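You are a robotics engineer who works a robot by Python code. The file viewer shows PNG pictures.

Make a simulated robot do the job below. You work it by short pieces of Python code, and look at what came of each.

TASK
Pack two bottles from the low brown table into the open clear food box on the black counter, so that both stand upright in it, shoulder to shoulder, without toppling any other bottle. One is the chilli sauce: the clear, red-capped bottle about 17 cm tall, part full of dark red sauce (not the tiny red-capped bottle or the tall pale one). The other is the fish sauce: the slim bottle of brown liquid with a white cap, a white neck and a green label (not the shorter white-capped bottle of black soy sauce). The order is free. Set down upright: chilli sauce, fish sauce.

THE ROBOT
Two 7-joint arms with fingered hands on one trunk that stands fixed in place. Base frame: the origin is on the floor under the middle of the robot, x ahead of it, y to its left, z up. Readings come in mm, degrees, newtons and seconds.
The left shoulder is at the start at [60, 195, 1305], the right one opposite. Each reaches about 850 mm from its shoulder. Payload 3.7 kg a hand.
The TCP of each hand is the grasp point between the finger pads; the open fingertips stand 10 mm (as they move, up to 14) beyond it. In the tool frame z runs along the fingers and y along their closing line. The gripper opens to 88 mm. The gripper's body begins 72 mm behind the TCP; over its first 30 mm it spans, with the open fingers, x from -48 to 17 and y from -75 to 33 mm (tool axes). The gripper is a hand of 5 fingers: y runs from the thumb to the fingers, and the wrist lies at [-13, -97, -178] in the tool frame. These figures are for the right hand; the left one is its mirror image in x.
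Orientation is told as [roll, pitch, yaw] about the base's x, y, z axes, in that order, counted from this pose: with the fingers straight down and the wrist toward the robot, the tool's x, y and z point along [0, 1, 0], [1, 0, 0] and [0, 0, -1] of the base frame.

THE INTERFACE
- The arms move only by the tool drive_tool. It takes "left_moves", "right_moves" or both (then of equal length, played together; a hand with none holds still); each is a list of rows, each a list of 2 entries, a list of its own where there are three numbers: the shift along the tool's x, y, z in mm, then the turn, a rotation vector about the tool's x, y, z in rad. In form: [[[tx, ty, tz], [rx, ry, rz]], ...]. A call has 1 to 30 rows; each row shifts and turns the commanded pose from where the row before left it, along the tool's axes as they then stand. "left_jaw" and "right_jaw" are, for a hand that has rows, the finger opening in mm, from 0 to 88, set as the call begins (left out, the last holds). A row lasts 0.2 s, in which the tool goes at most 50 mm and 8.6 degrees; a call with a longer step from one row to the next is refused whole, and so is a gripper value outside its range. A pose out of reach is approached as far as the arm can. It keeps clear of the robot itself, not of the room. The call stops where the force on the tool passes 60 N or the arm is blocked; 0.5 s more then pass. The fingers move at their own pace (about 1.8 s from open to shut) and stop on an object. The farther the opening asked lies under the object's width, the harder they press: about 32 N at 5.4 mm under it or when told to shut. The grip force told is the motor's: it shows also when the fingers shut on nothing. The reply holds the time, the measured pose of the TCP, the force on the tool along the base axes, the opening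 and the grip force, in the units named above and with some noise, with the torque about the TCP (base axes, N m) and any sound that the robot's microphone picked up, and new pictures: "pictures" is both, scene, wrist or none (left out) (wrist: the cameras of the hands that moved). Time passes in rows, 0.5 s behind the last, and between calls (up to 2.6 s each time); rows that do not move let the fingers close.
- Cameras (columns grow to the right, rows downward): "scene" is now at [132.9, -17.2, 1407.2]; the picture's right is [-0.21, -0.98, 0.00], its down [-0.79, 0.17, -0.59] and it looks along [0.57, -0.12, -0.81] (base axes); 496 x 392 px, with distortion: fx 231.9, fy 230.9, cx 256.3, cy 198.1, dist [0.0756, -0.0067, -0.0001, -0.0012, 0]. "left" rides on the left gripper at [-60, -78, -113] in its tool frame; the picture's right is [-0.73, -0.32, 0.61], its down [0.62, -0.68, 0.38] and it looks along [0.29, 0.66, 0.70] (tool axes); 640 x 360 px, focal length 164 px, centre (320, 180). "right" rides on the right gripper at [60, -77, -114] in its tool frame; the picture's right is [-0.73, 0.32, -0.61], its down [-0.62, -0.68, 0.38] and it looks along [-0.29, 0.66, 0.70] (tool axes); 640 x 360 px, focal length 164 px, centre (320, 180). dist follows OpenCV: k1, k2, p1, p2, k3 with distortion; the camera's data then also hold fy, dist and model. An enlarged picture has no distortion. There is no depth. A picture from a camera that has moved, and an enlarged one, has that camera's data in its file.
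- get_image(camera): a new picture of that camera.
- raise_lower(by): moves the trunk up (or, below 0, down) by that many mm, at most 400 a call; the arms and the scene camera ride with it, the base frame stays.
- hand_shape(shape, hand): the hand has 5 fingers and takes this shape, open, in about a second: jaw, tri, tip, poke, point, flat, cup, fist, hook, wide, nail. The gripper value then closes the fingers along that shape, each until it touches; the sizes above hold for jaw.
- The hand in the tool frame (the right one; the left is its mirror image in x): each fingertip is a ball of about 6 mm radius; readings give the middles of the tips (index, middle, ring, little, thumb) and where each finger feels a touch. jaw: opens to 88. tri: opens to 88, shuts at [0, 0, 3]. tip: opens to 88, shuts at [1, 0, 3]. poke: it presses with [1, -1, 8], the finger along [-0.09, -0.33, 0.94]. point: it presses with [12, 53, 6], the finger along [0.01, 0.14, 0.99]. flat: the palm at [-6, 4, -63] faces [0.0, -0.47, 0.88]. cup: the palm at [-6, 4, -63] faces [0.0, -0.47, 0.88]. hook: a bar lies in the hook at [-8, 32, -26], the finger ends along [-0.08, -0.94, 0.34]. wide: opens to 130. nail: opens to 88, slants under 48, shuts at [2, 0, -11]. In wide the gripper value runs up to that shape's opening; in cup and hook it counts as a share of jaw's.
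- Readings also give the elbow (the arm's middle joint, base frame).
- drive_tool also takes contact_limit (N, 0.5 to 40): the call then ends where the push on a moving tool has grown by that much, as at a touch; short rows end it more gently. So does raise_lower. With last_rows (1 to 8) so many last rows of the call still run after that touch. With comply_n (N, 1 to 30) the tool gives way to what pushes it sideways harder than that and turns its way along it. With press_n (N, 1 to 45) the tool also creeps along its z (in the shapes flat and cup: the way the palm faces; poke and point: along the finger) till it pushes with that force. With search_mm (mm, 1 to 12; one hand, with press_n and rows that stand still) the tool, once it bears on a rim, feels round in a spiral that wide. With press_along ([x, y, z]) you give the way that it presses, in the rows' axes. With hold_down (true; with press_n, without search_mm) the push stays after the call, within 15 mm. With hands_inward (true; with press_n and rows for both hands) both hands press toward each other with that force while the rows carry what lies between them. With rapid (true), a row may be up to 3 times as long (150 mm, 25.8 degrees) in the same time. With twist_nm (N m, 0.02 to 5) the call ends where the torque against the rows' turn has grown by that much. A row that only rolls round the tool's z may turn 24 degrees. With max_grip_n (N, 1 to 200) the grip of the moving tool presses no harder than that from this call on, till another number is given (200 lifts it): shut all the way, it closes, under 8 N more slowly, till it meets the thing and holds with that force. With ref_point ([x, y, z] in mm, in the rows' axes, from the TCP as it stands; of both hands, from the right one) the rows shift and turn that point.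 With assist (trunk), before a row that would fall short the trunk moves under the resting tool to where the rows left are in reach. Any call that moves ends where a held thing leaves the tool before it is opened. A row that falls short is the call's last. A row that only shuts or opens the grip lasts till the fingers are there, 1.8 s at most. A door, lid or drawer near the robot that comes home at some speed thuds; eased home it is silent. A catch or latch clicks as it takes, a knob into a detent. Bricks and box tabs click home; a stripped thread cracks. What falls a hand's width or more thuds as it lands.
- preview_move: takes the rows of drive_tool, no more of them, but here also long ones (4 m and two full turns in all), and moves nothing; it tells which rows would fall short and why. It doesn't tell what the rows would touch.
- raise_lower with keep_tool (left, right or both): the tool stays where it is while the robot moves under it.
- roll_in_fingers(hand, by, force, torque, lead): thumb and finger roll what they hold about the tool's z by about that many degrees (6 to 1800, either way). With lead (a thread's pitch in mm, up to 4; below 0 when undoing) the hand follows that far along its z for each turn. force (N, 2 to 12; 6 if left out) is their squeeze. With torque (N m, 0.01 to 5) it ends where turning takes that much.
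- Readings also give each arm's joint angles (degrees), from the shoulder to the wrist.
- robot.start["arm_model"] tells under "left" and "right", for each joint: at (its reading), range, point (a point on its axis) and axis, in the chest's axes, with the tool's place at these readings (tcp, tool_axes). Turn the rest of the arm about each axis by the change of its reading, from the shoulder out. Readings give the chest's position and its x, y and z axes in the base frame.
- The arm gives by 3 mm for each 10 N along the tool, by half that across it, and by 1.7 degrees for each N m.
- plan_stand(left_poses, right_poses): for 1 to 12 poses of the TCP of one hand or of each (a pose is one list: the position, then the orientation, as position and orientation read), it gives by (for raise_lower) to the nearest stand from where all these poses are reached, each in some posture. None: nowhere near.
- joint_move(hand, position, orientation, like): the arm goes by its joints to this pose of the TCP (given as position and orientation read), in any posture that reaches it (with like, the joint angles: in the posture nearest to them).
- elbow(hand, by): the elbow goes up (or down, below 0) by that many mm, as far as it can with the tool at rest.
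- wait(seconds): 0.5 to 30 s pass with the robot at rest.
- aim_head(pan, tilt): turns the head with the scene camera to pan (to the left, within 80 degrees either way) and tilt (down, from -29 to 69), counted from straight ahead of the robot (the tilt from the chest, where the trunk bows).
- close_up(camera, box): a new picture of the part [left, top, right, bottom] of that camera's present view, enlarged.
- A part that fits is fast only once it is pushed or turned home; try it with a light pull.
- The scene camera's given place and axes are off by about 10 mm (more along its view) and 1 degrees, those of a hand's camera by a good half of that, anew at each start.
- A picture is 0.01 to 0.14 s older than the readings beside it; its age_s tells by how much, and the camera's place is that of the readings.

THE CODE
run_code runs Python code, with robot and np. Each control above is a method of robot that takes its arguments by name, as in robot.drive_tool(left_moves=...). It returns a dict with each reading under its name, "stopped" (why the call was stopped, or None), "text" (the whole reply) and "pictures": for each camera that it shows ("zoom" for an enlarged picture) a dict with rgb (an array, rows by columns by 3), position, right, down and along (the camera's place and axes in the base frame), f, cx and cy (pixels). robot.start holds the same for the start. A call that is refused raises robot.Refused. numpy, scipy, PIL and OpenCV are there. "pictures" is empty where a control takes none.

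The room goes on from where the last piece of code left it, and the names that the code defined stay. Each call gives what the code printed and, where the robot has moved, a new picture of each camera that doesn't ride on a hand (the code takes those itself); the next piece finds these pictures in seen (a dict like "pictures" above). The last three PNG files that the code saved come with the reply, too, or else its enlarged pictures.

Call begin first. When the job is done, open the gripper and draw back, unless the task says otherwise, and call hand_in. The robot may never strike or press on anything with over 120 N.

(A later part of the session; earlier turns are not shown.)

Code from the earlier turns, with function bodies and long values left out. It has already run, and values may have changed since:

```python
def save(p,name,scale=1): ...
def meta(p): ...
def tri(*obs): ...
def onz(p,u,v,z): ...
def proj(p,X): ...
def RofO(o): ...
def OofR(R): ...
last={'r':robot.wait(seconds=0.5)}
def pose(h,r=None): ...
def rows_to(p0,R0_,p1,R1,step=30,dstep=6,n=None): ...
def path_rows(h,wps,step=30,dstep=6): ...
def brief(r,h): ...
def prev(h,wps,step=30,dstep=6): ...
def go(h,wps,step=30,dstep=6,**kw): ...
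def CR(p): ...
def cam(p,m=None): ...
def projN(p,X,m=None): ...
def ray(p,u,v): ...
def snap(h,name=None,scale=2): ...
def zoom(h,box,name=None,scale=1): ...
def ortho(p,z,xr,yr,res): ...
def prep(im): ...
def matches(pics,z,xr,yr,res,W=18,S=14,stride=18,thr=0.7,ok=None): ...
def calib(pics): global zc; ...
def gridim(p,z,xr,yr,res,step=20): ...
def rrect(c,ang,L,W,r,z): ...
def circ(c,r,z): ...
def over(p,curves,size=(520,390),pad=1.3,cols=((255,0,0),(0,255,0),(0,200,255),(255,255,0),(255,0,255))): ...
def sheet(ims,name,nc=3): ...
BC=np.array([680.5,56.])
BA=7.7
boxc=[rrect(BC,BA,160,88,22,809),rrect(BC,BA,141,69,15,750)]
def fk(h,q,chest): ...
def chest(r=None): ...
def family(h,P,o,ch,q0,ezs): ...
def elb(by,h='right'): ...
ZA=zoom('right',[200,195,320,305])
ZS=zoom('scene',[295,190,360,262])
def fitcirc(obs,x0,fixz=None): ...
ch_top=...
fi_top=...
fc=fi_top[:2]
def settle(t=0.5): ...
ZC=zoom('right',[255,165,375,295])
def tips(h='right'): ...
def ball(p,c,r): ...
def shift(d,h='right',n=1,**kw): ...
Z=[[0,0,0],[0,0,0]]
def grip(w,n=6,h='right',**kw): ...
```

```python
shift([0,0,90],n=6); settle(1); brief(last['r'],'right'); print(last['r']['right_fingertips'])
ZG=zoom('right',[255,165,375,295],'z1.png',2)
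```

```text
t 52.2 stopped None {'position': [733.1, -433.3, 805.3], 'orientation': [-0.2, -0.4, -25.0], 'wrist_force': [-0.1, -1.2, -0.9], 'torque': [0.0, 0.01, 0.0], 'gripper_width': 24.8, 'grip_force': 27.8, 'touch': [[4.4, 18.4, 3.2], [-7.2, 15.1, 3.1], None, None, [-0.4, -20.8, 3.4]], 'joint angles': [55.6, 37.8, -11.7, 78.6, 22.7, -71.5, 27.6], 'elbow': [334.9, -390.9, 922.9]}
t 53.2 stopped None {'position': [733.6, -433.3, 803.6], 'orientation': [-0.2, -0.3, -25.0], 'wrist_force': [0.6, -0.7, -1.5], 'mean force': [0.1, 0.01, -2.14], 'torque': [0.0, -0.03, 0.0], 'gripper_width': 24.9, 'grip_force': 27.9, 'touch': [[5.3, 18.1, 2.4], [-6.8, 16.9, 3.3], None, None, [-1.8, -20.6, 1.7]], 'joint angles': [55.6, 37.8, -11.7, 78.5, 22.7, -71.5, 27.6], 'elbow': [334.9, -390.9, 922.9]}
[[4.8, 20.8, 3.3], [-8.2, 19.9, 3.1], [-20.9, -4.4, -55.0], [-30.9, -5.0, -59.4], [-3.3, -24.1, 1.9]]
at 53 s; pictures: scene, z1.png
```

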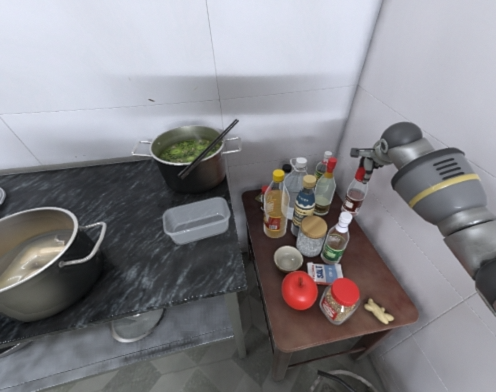

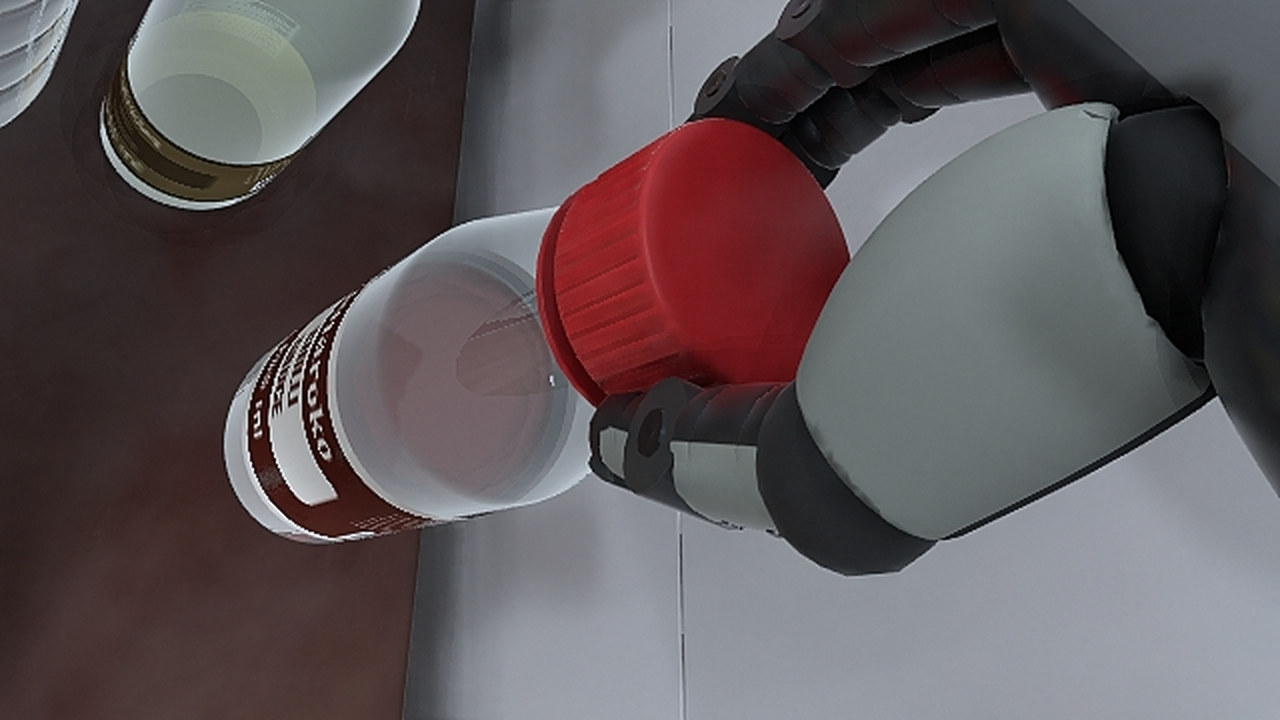

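```python
for i in range(6):
    r=settle(0.7); T=r['right_fingertips']; print(r['t'],r['right_gripper_width'],r['right_grip_force'],T[0],T[1],T[4],r['right_touch'])
ZG=zoom('right',[255,165,375,295],'z1.png',2)
```

```text
54.0 24.9 27.9 [4.8, 20.8, 3.3] [-8.2, 19.9, 3.1] [-3.3, -24.1, 1.9] [[4.9, 18.7, 2.6], [-6.9, 17.2, 3.7], None, None, [-2.1, -21.4, 2.5]]
54.6 24.4 27.7 [6.2, 21.1, 3.1] [-7.8, 19.0, 2.2] [-1.7, -24.3, 1.8] [[5.9, 18.4, 3.1], [-7.3, 17.3, 3.0], None, None, [-1.7, -20.9, 2.4]]
55.4 24.4 27.8 [6.2, 21.1, 3.1] [-7.8, 19.0, 2.2] [-1.7, -24.3, 1.8] [[5.9, 18.3, 3.6], [-7.1, 17.5, 3.2], None, None, [-2.3, -20.6, 1.9]]
56.0 24.3 27.8 [6.2, 21.1, 3.1] [-7.8, 19.0, 2.2] [-1.0, -23.6, 2.4] [[5.6, 18.2, 2.3], [-7.7, 16.7, 3.1], None, None, [-1.6, -20.2, 2.4]]
56.8 24.3 28.0 [6.2, 21.1, 3.1] [-7.8, 19.0, 2.2] [-1.0, -23.6, 2.4] [[6.4, 17.5, 2.7], [-7.3, 15.6, 3.5], None, None, [-1.7, -20.9, 3.3]]
57.5 24.3 28.1 [6.2, 21.1, 3.1] [-7.8, 19.0, 2.2] [-1.0, -23.6, 2.4] [[6.4, 19.3, 3.8], [-6.4, 16.1, 2.4], None, None, [-0.9, -20.1, 3.0]]
at 57 s; pictures: scene, z1.png
```

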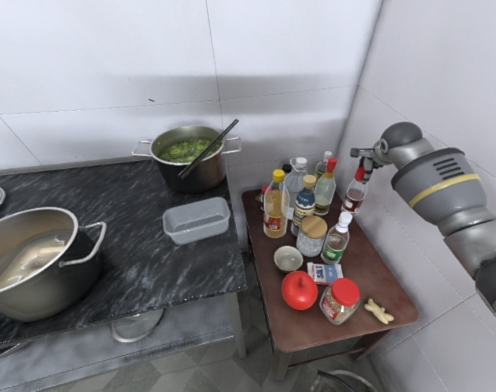

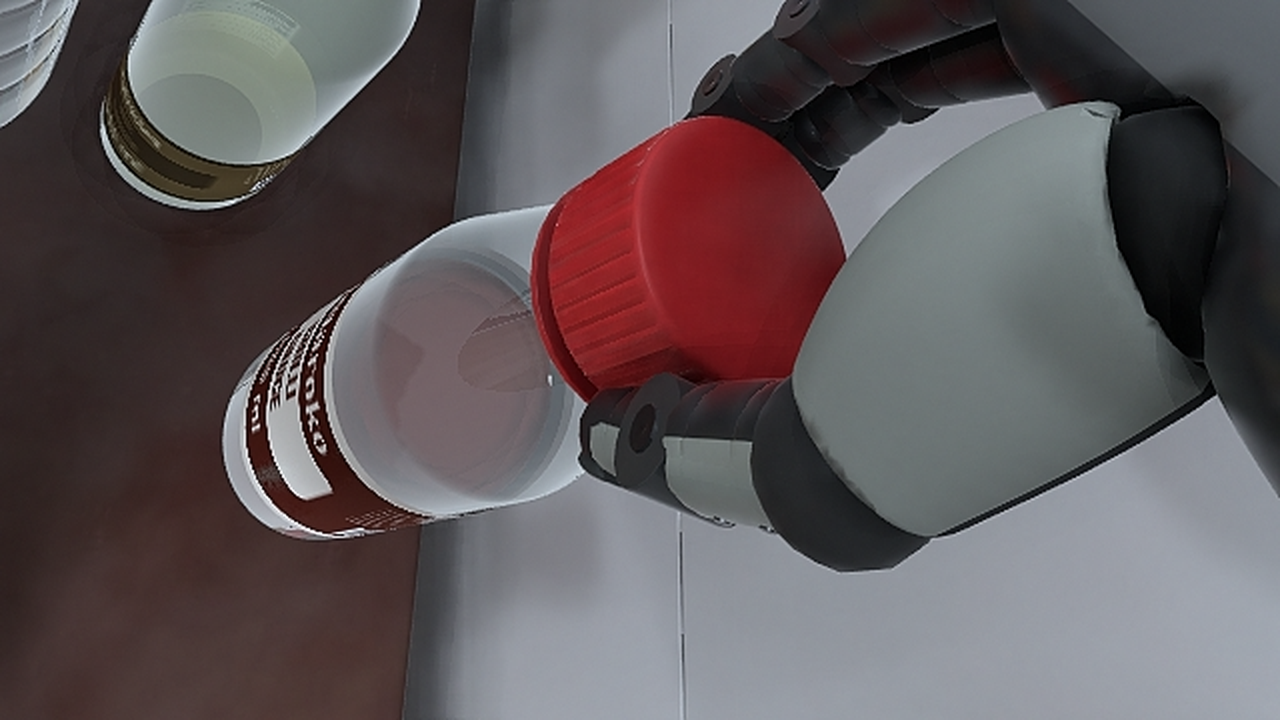

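```python
r=robot.raise_lower(by=90,keep_tool='left'); last['r']=r; brief(r,'right'); brief(r,'left')
CT=BC+32*np.array([-np.sin(np.radians(BA)),np.cos(np.radians(BA))]); print(CT)
prev('right',[([715,-415,1005],[0,0,-25]),([CT[0],CT[1],1005],[0,0,10]),([CT[0],CT[1],905],[0,0,10])],step=45)
```

```text
t 59.5 stopped None {'position': [732.8, -434.1, 893.9], 'orientation': [-0.3, -0.2, -24.9], 'wrist_force': [0.5, -1.0, -1.5], 'torque': [-0.02, 0.0, 0.01], 'gripper_width': 24.3, 'grip_force': 27.8, 'touch': [[5.8, 18.5, 3.3], [-6.9, 15.6, 3.0], None, None, [-0.9, -21.0, 2.0]], 'joint angles': [56.5, 27.0, -9.8, 52.4, 14.9, -63.4, 17.5], 'elbow': [341.0, -340.4, 1051.4]}
t 59.5 stopped None {'position': [452.1, 329.7, 1039.6], 'orientation': [-0.5, -14.5, -25.2], 'wrist_force': [-0.2, -0.4, -0.1], 'torque': [0.01, -0.02, 0.01], 'gripper_width': 87.8, 'grip_force': 0.0, 'joint angles': [-3.8, 48.6, 31.4, 132.5, 71.0, -73.6, -6.0], 'elbow': [77.8, 452.6, 1024.7]}
[676.21244207  87.71146239]
every row is in reach
right fingertips at the last pose, as now bent (base frame): [[698.0, 98.0, 904.0], [699.0, 84.0, 904.0], [678.0, 67.0, 962.0], [679.0, 57.0, 966.0], [655.0, 84.0, 905.0]]
at 60 s; pictures: scene
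```

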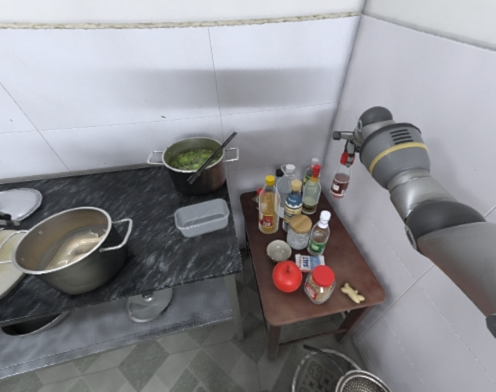

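```python
r=go('right',[([720,-420,1005],[0,0,-25])],step=15)
if not r['stopped'] and r['right_grip_force']>20:
    r=go('right',[([690,-170,1005],[0,0,-8])],step=18)
if not r['stopped'] and r['right_grip_force']>20:
    r=go('right',[([CT[0],CT[1],1005],[0,0,7.7])],step=18)
settle(1); brief(last['r'],'right')
S6=snap('scene'); L4=snap('left','z1.png'); R10=snap('right','z2.png')
```

```text
t 62.7 stopped None {'position': [720.3, -420.0, 1005.0], 'orientation': [0.1, -0.1, -24.9], 'wrist_force': [-0.2, 0.8, -2.3], 'torque': [-0.02, -0.01, 0.0], 'gripper_width': 24.3, 'grip_force': 27.7, 'touch': [[6.0, 18.0, 3.1], [-6.8, 15.8, 3.4], None, None, [-0.4, -21.4, 2.5]], 'joint angles': [59.5, 29.6, -8.5, 68.2, 16.3, -81.8, 18.9], 'elbow': [342.3, -355.1, 1068.2]}
t 66.0 stopped None {'position': [690.1, -169.7, 1005.7], 'orientation': [0.1, 0.2, -8.5], 'wrist_force': [0.1, 0.5, -3.2], 'torque': [-0.03, -0.01, 0.02], 'gripper_width': 24.3, 'grip_force': 28.2, 'touch': [[6.7, 18.0, 1.7], [-4.2, 17.1, 2.3], None, None, [-2.1, -21.6, 1.6]], 'joint angles': [54.7, 13.8, -20.4, 89.2, 11.2, -94.4, 26.2], 'elbow': [349.4, -263.0, 1020.9]}
t 69.6 stopped None {'position': [675.5, 87.9, 1005.4], 'orientation': [0.1, 0.1, 7.7], 'wrist_force': [0.5, 0.1, -1.7], 'torque': [-0.04, 0.0, 0.02], 'gripper_width': 24.4, 'grip_force': 28.2, 'touch': [[5.7, 18.1, 3.1], [-5.6, 16.1, 3.1], None, None, [1.2, -21.1, 2.5]], 'joint angles': [69.2, -1.8, -50.5, 73.3, 19.6, -86.3, 42.2], 'elbow': [396.8, -158.0, 1081.8]}
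t 70.7 stopped None {'position': [675.5, 88.1, 1005.3], 'orientation': [0.1, 0.1, 7.7], 'wrist_force': [0.4, -0.6, -2.8], 'mean force': [0.11, 0.0, -2.03], 'torque': [0.0, -0.03, 0.0], 'gripper_width': 24.4, 'grip_force': 27.6, 'touch': [[5.8, 18.8, 3.1], [-5.5, 16.5, 2.4], None, None, [1.3, -21.3, 2.9]], 'joint angles': [69.1, -1.8, -50.4, 73.3, 19.6, -86.2, 42.2], 'elbow': [396.8, -158.0, 1081.8]}
at 71 s; pictures: scene, z1.png, z2.png
```

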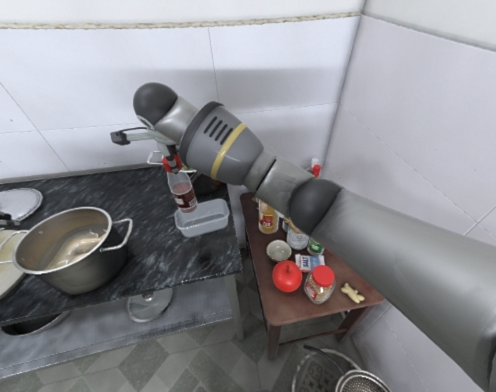

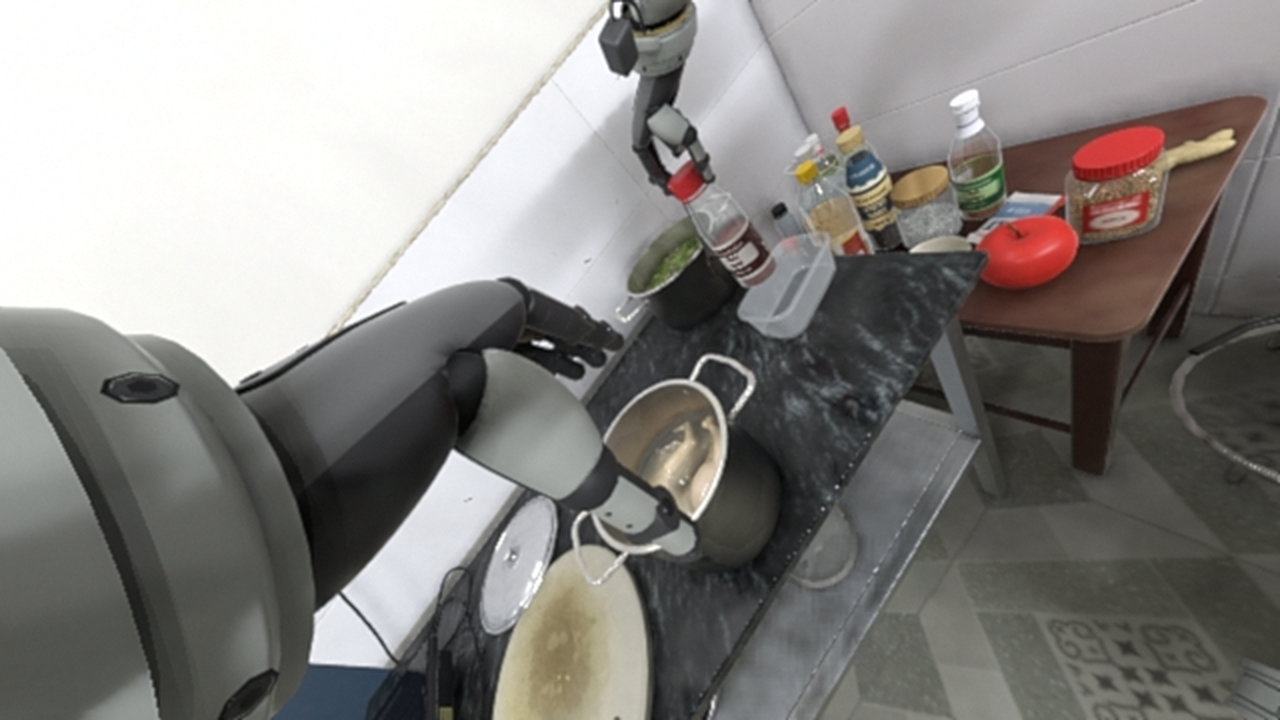

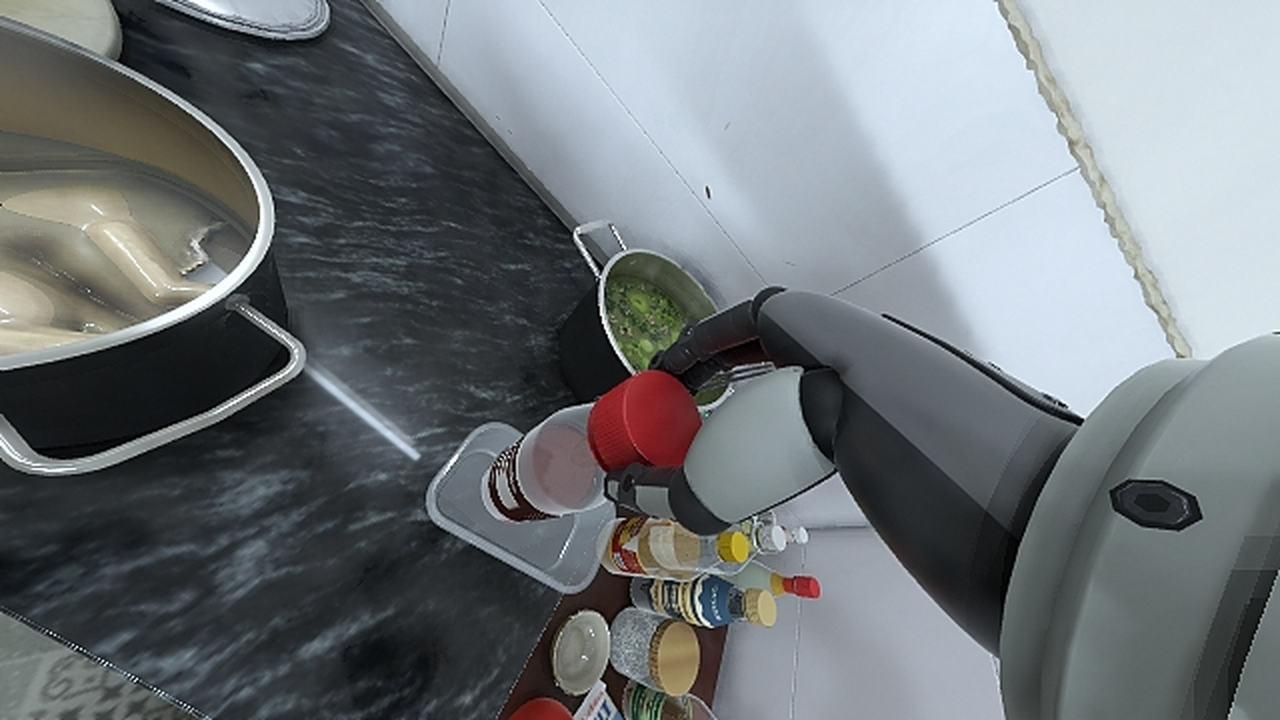

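```python
go('right',[([CT[0],CT[1],975],[0,0,7.7])],step=10); settle(1)
def zoomat(h,pts,pad=8):
    p=snap(h); uv=projN(p,np.array(pts,float)); lo=uv.min(0)-pad; hi=uv.max(0)+pad
    H,W=p['rgb'].shape[:2]
    return zoom(h,[max(0,lo[0]),max(0,lo[1]),min(W,hi[0]),min(H,hi[1])])
def look3(cur,name='z1.png',cams=('scene','left','right'),size=(600,800),pad=1.15):
    zs=[zoomat(h,np.vstack(cur)) for h in cams]
    sheet([over(p,cur,size=size,pad=pad) for p in zs],name,len(cams)); return zs
P,_=pose('right'); print(P)
cur=[circ(P,20.8,P[2]+11.5),circ(P,28,P[2]-156),circ(P,28,P[2]-70)]+boxc
zs=look3(cur); save(zs[0],'z2.png',2); save(zs[1],'z3.png',2)
```

```text
t 72.0 stopped None {'position': [677.3, 88.7, 974.6], 'orientation': [0.1, 0.1, 7.7], 'wrist_force': [-0.1, -0.6, -2.7], 'torque': [-0.02, -0.01, 0.02], 'gripper_width': 23.9, 'grip_force': 28.4, 'touch': [[9.8, 17.9, 2.9], [-6.8, 15.7, 2.7], None, None, [-1.2, -21.0, 2.1]], 'joint angles': [66.7, -1.7, -51.4, 71.8, 18.0, -82.9, 42.5], 'elbow': [389.1, -159.2, 1069.0]}
[677.2  88.6 974.6]
at 73 s; pictures: scene, z1.png, z2.png, z3.png
```

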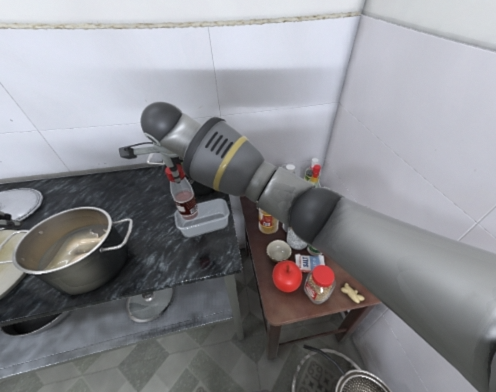

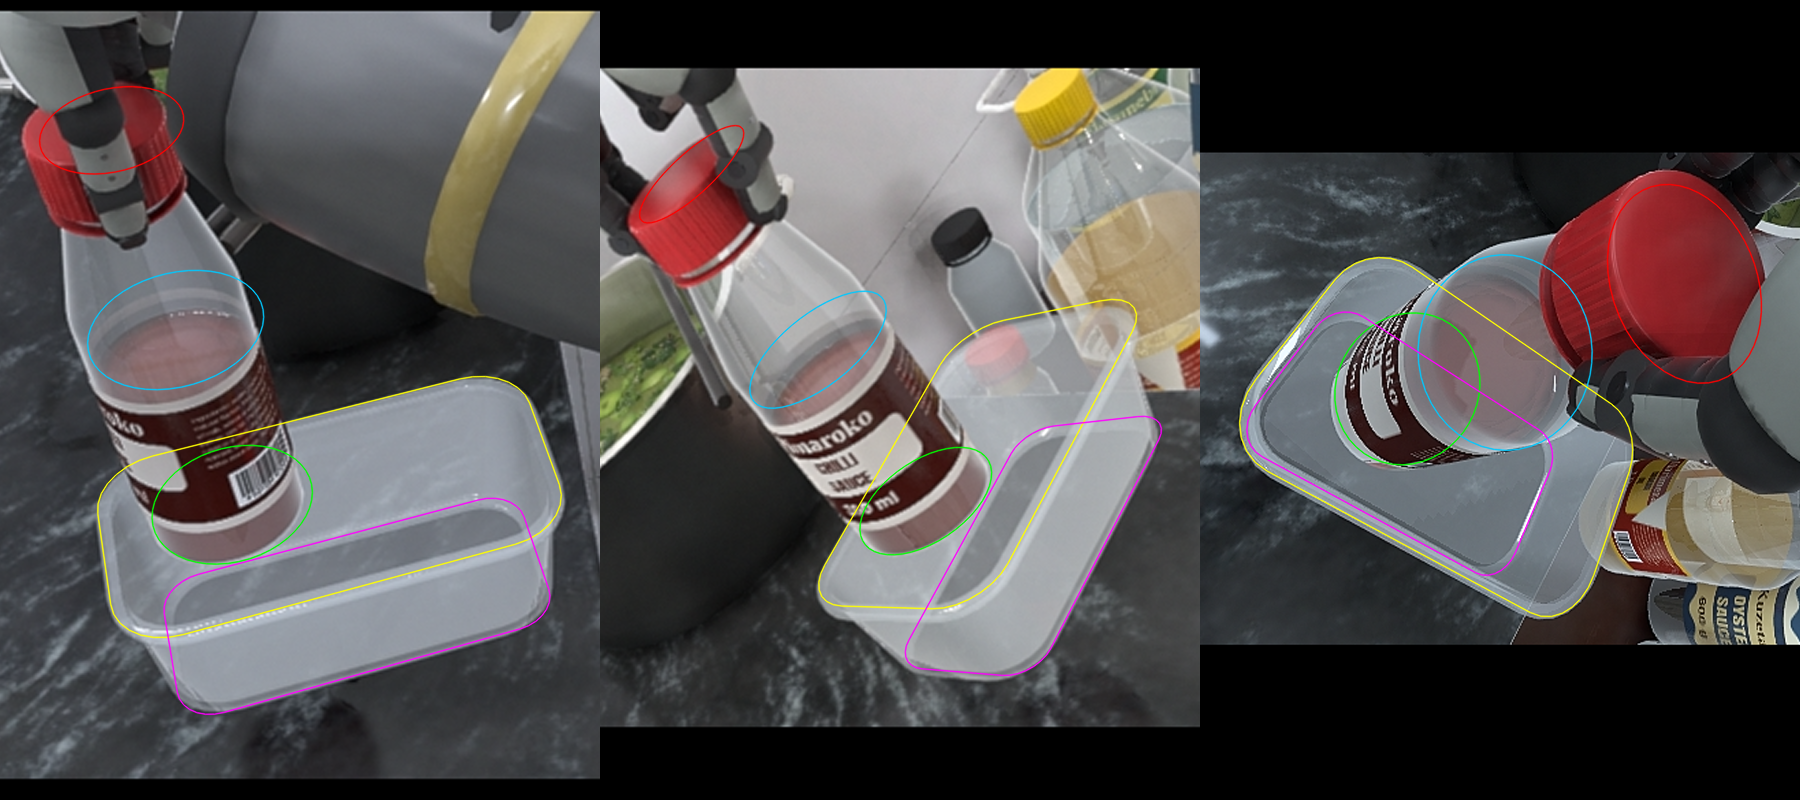

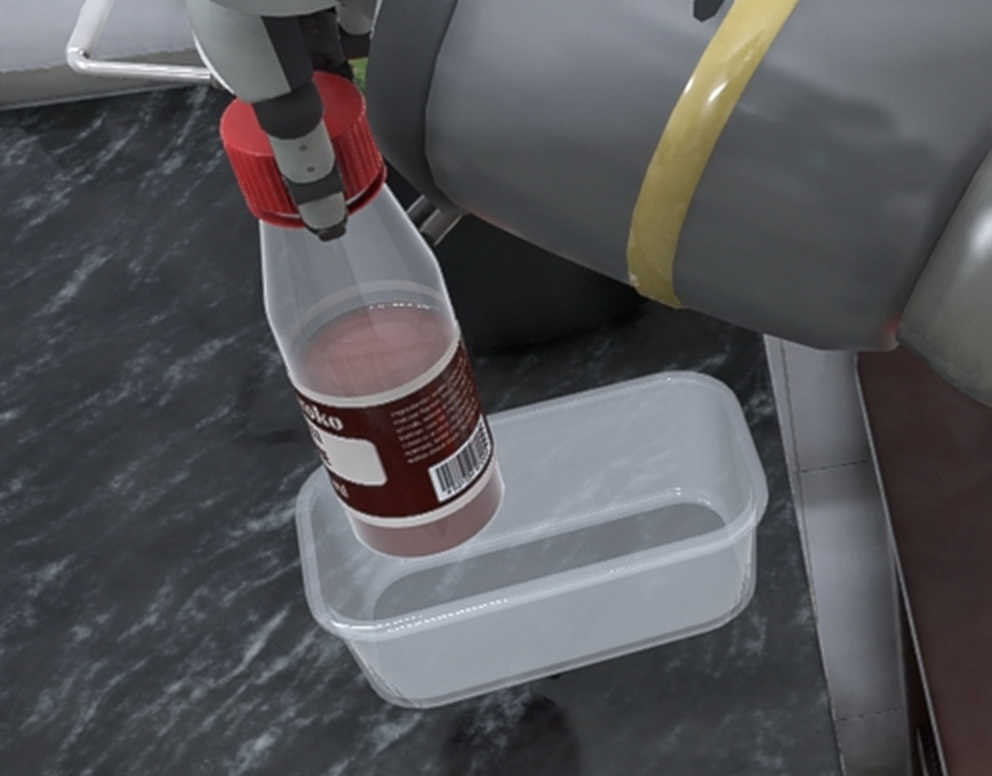

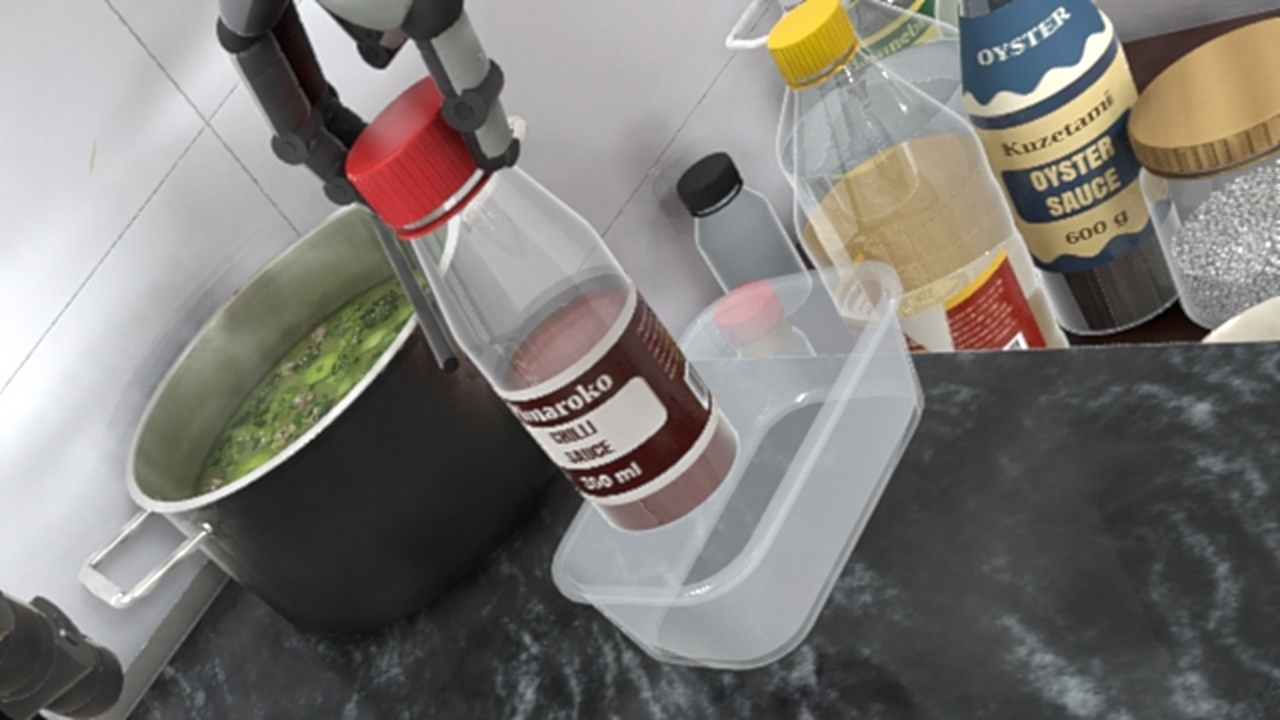

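```python
shift([-1,-2.5,0])
r=shift([0,0,-56],n=8,contact_limit=2.5)
settle(0.6); P,_=pose('right'); brief(last['r'],'right')
cur=[circ(P,20.8,P[2]+11.5),circ(CT,28,P[2]-156),circ(CT,28,P[2]-70)]+boxc
zs=look3(cur)
```

```text
t 73.4 stopped None {'position': [675.9, 84.7, 974.9], 'orientation': [0.1, 0.1, 7.7], 'wrist_force': [0.1, 0.4, -1.6], 'torque': [0.0, -0.05, 0.02], 'gripper_width': 23.9, 'grip_force': 28.0, 'touch': [[7.6, 18.0, 2.8], [-5.1, 15.5, 2.9], None, None, [0.7, -21.9, 3.0]], 'joint angles': [66.4, -1.3, -51.3, 72.5, 18.1, -83.1, 42.4], 'elbow': [387.5, -164.1, 1067.2]}
t 76.2 stopped None {'position': [676.0, 86.0, 918.1], 'orientation': [0.1, 0.1, 7.7], 'wrist_force': [-0.2, -1.0, -2.5], 'torque': [0.01, 0.0, 0.01], 'gripper_width': 23.8, 'grip_force': 28.1, 'touch': [[7.4, 18.1, 3.5], [-5.5, 16.3, 2.6], None, None, [-1.5, -20.5, 3.1]], 'joint angles': [62.3, -1.5, -52.9, 68.4, 15.3, -76.1, 43.0], 'elbow': [375.4, -164.2, 1047.6]}
t 76.9 stopped None {'position': [676.0, 86.1, 918.0], 'orientation': [0.1, 0.1, 7.7], 'wrist_force': [0.2, 0.0, -1.5], 'mean force': [0.34, 0.28, -2.05], 'torque': [0.01, -0.01, -0.03], 'gripper_width': 23.8, 'grip_force': 28.0, 'touch': [[7.6, 17.4, 2.8], [-6.4, 15.7, 3.3], None, None, [-1.2, -20.3, 2.9]], 'joint angles': [62.3, -1.5, -52.9, 68.4, 15.3, -76.1, 42.9], 'elbow': [375.4, -164.2, 1047.6]}
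at 77 s; pictures: scene, z1.png
```

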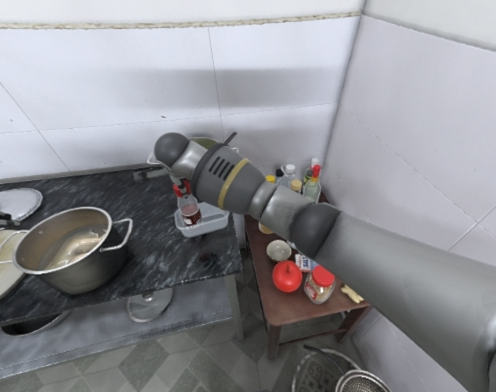

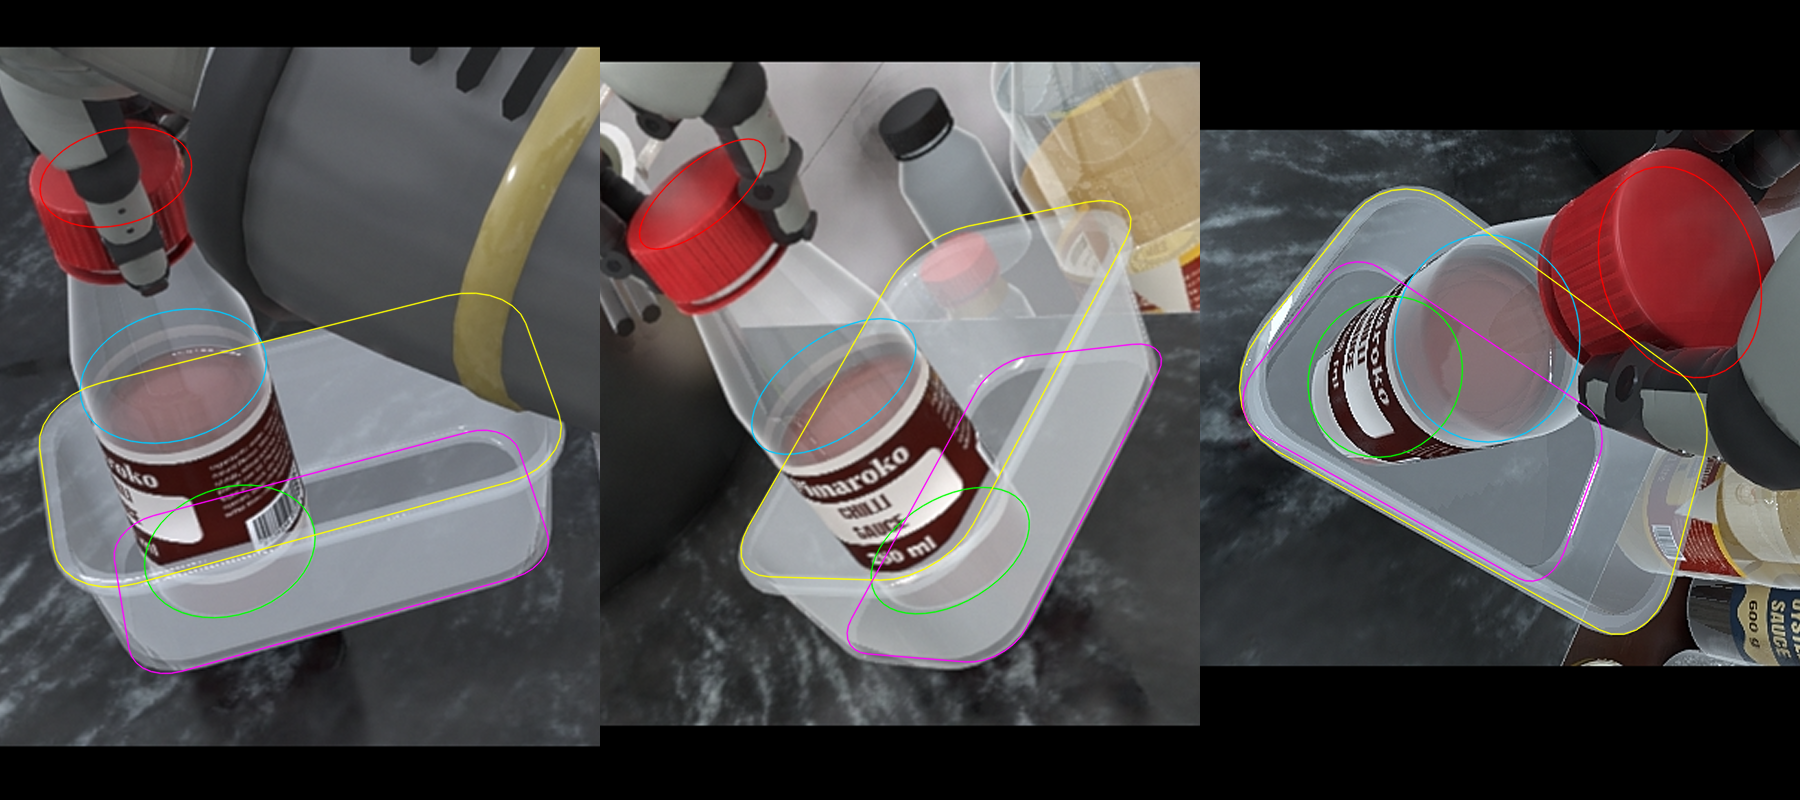

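```python
r=shift([0,0.5,-18],n=14,contact_limit=2.5)
settle(1); brief(last['r'],'right')
```

```text
t 79.6 stopped stopped in row 11 (right hand): the force on the tool changed by as much as was asked; the commanded pose now lies on the row's line, as far along as the tool got {'position': [676.3, 86.5, 908.3], 'orientation': [0.1, 0.1, 7.7], 'wrist_force': [-0.6, -0.3, -2.2], 'torque': [0.04, -0.02, 0.01], 'gripper_width': 24.2, 'grip_force': 28.2, 'touch': [[6.2, 18.0, 2.9], [-5.8, 15.2, 3.0], None, None, [0.4, -21.9, 2.8]], 'joint angles': [61.6, -1.7, -53.1, 67.4, 14.7, -74.8, 43.0], 'elbow': [370.4, -160.7, 1040.7]}
t 80.6 stopped None {'position': [676.5, 86.5, 908.3], 'orientation': [0.1, 0.1, 7.7], 'wrist_force': [-0.3, -0.2, -1.3], 'mean force': [-0.14, -0.06, -1.31], 'torque': [-0.01, 0.01, 0.0], 'gripper_width': 24.2, 'grip_force': 28.1, 'touch': [[5.4, 17.2, 3.4], [-5.4, 15.9, 3.8], None, None, [-0.3, -20.8, 2.8]], 'joint angles': [61.6, -1.7, -53.1, 67.3, 14.7, -74.8, 43.0], 'elbow': [370.4, -160.7, 1040.7]}
at 81 s; pictures: scene
```

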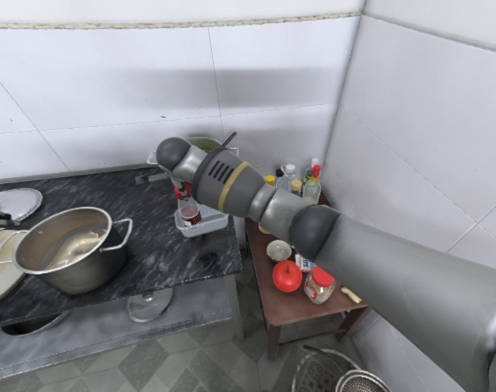

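```python
shift([0,0,-1.0]); r=settle(1); print(r['right_mean force'],r['right_position'])
if r['right_mean force'][2]>-0.6:
    grip(0,4,max_grip_n=6)
    grip(46,5); grip(64,4)
    settle(0.6)
    cur=[circ(CT,20.8,919.5),circ(CT,28,752),circ(CT,28,838)]+boxc
    zs=look3(cur)
```

```text
t 81.1 stopped None {'position': [676.6, 85.3, 907.5], 'orientation': [0.1, 0.0, 7.7], 'wrist_force': [0.1, -0.6, -0.3], 'torque': [-0.01, -0.02, -0.01], 'gripper_width': 23.5, 'grip_force': 27.7, 'touch': [[9.5, 16.5, 2.9], [-6.8, 15.9, 3.1], None, None, [-0.7, -20.7, 2.1]], 'joint angles': [61.5, -1.5, -53.0, 67.5, 14.7, -74.7, 43.0], 'elbow': [373.5, -163.8, 1040.5]}
[0.07, -0.17, -0.64] [676.6, 85.3, 907.4]
at 82 s; pictures: scene
```

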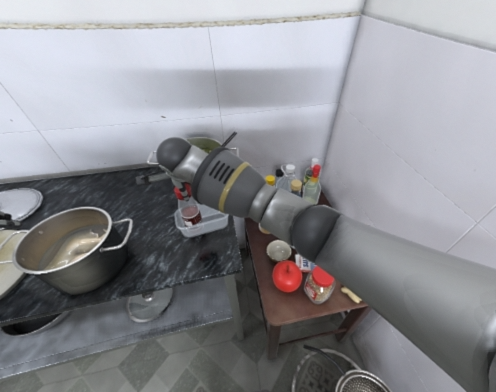

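```python
shift([0,0.5,-0.8]); r=settle(1); print(r['right_mean force'],r['right_position'])
if r['right_mean force'][2]>-0.6:
    grip(0,4,max_grip_n=6)
    grip(46,5); grip(64,4)
    settle(0.6)
cur=[circ(CT,20.8,919.5),circ(CT,28,752),circ(CT,28,838)]+boxc
zs=look3(cur)
```

```text
t 82.8 stopped None {'position': [676.4, 85.4, 909.0], 'orientation': [0.1, 0.0, 7.7], 'wrist_force': [-0.1, -0.5, 2.9], 'torque': [-0.03, 0.01, -0.04], 'gripper_width': 23.8, 'grip_force': 28.1, 'touch': [[8.1, 16.4, 2.9], [-5.5, 16.2, 3.2], None, None, [0.5, -21.1, 2.4]], 'joint angles': [61.6, -1.7, -53.1, 67.1, 14.7, -74.6, 43.0], 'elbow': [369.1, -160.3, 1043.9]}
[-0.69, -0.06, 1.71] [676.2, 85.5, 908.8]
t 85.0 stopped None {'position': [676.3, 85.4, 908.7], 'orientation': [0.1, 0.0, 7.7], 'wrist_force': [-0.5, 0.0, 1.7], 'mean force': [-0.46, -0.28, 1.57], 'torque': [0.03, -0.05, 0.0], 'gripper_width': 31.4, 'grip_force': 6.9, 'touch': [[6.6, 16.4, 3.7], [-5.7, 16.2, 2.9], None, None, [-1.0, -22.0, 3.1]], 'joint angles': [61.5, -1.7, -53.1, 67.2, 14.6, -74.6, 43.0], 'elbow': [369.1, -160.3, 1043.9]}
[[8.4, 22.0, 2.6], [-6.7, 19.6, 2.9], [-20.9, -4.4, -55.0], [-30.9, -5.0, -59.4], [-1.2, -26.6, 2.1]]
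t 87.2 stopped None {'position': [676.5, 85.3, 906.0], 'orientation': [0.1, 0.1, 7.7], 'wrist_force': [1.0, 0.0, 0.5], 'mean force': [0.09, -0.02, 0.48], 'torque': [0.01, -0.01, -0.02], 'gripper_width': 45.6, 'grip_force': 0.0, 'joint angles': [61.4, -1.7, -53.1, 67.2, 14.6, -74.5, 43.0], 'elbow': [373.0, -159.6, 1041.8]}
[[7.0, 28.3, 2.5], [-7.0, 28.8, 2.8], [-20.8, -5.6, -46.7], [-31.5, -7.0, -51.6], [0.0, -30.3, 2.0]]
t 88.5 stopped None {'position': [676.5, 85.4, 906.0], 'orientation': [0.1, 0.1, 7.7], 'wrist_force': [0.6, -0.7, 0.0], 'mean force': [0.01, -0.01, 0.09], 'torque': [-0.03, 0.02, 0.02], 'gripper_width': 62.6, 'grip_force': 0.1, 'joint angles': [61.4, -1.7, -53.1, 67.2, 14.6, -74.5, 43.0], 'elbow': [373.0, -159.6, 1041.8]}
[[7.9, 37.7, 3.0], [-7.1, 37.7, 2.4], [-20.8, -5.6, -46.7], [-29.9, -6.7, -52.3], [0.1, -38.1, 1.8]]
at 89 s; pictures: scene, z1.png
```

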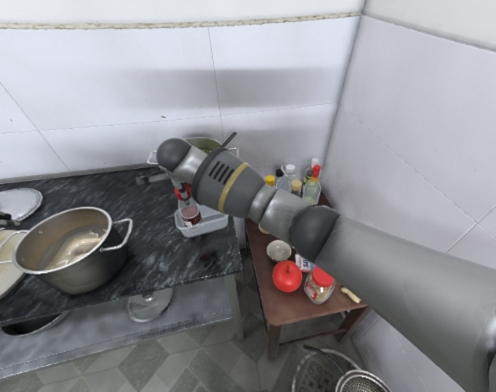

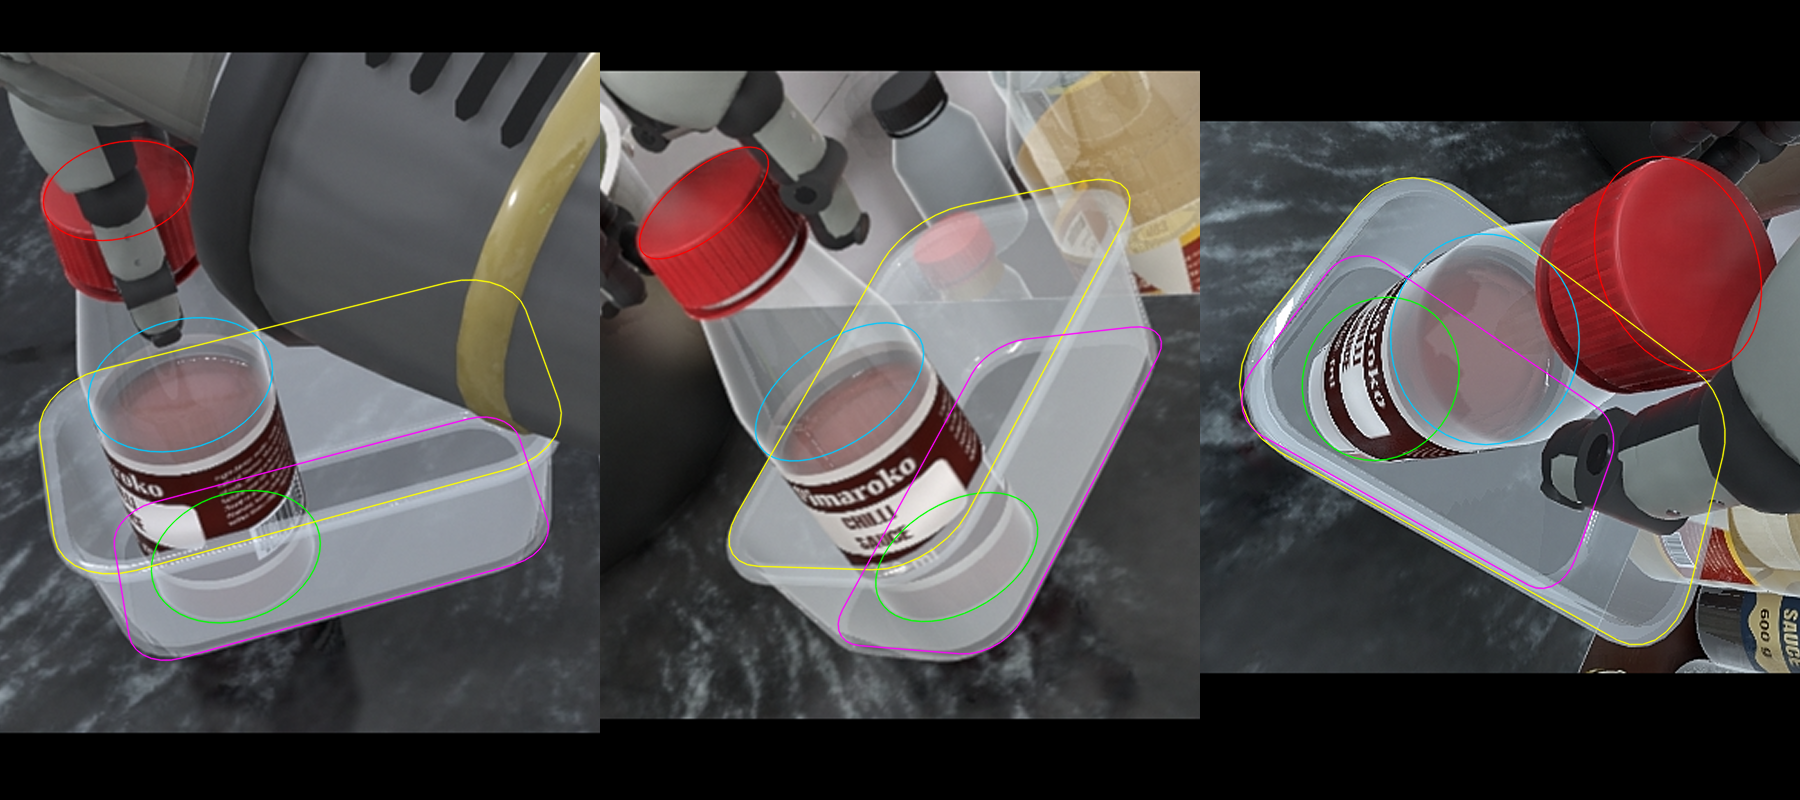

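```python
shift([0,0,80],n=6)
r=go('right',[([650,-150,970],[0,0,-8])],step=30)
r=go('right',[([638,-348,860],[0,0,-20])],step=30,right_jaw=58)
settle(); 
r=go('right',[([638,-348,785],[0,0,-20])],step=15); settle(); brief(last['r'],'right')
ZH=zoom('right',[235,165,375,305],'z1.png',2)
T=tips()
sheet([over(ZH,[circ(fc,fi_top[3],fi_top[2]),ball(ZH,T[0],6),ball(ZH,T[1],6),ball(ZH,T[4],6),circ(fc,31,528)],size=(1000,800),pad=1.2)],'z2.png',1)
ZI=zoomat('scene',np.vstack([circ(CT,28,920)]+boxc)); save(ZI,'z3.png',2)
```

```text
t 90.7 stopped None {'position': [675.3, 86.8, 987.2], 'orientation': [0.1, 0.1, 7.7], 'wrist_force': [0.4, -0.5, 0.1], 'torque': [-0.03, 0.0, 0.0], 'gripper_width': 62.6, 'grip_force': 0.0, 'joint angles': [66.7, -2.0, -49.6, 72.9, 17.5, -84.6, 41.2], 'elbow': [386.9, -157.4, 1070.7]}
t 92.7 stopped None {'position': [651.8, -149.6, 970.0], 'orientation': [0.1, -0.3, -7.8], 'wrist_force': [-0.8, 0.2, -0.4], 'torque': [-0.02, -0.03, 0.0], 'gripper_width': 62.6, 'grip_force': 0.0, 'joint angles': [53.9, 26.6, -38.5, 98.2, 21.7, -90.1, 44.3], 'elbow': [330.0, -327.6, 1028.3]}
t 94.7 stopped None {'position': [637.3, -349.2, 860.6], 'orientation': [-0.4, 0.0, -19.9], 'wrist_force': [-0.8, -0.1, -0.6], 'torque': [0.02, 0.04, -0.02], 'gripper_width': 57.3, 'grip_force': 0.0, 'joint angles': [38.4, 42.6, -28.8, 88.4, 24.6, -68.8, 42.7], 'elbow': [245.3, -410.7, 1019.2]}
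t 96.8 stopped None {'position': [637.4, -347.9, 785.0], 'orientation': [0.0, 0.1, -19.9], 'wrist_force': [0.9, 0.3, 0.9], 'torque': [0.01, -0.03, 0.01], 'gripper_width': 57.3, 'grip_force': 0.1, 'joint angles': [35.6, 37.9, -30.3, 78.0, 20.2, -58.1, 42.7], 'elbow': [240.5, -388.3, 1000.6]}
t 97.3 stopped None {'position': [637.5, -347.7, 785.1], 'orientation': [0.0, 0.0, -19.9], 'wrist_force': [0.6, -0.7, 0.1], 'mean force': [-0.34, -0.28, 0.0], 'torque': [-0.02, -0.01, 0.0], 'gripper_width': 57.3, 'grip_force': 0.0, 'joint angles': [35.6, 37.9, -30.3, 78.0, 20.2, -58.1, 42.7], 'elbow': [240.5, -388.3, 1000.6]}
at 97 s; pictures: scene, z1.png, z2.png, z3.png
```

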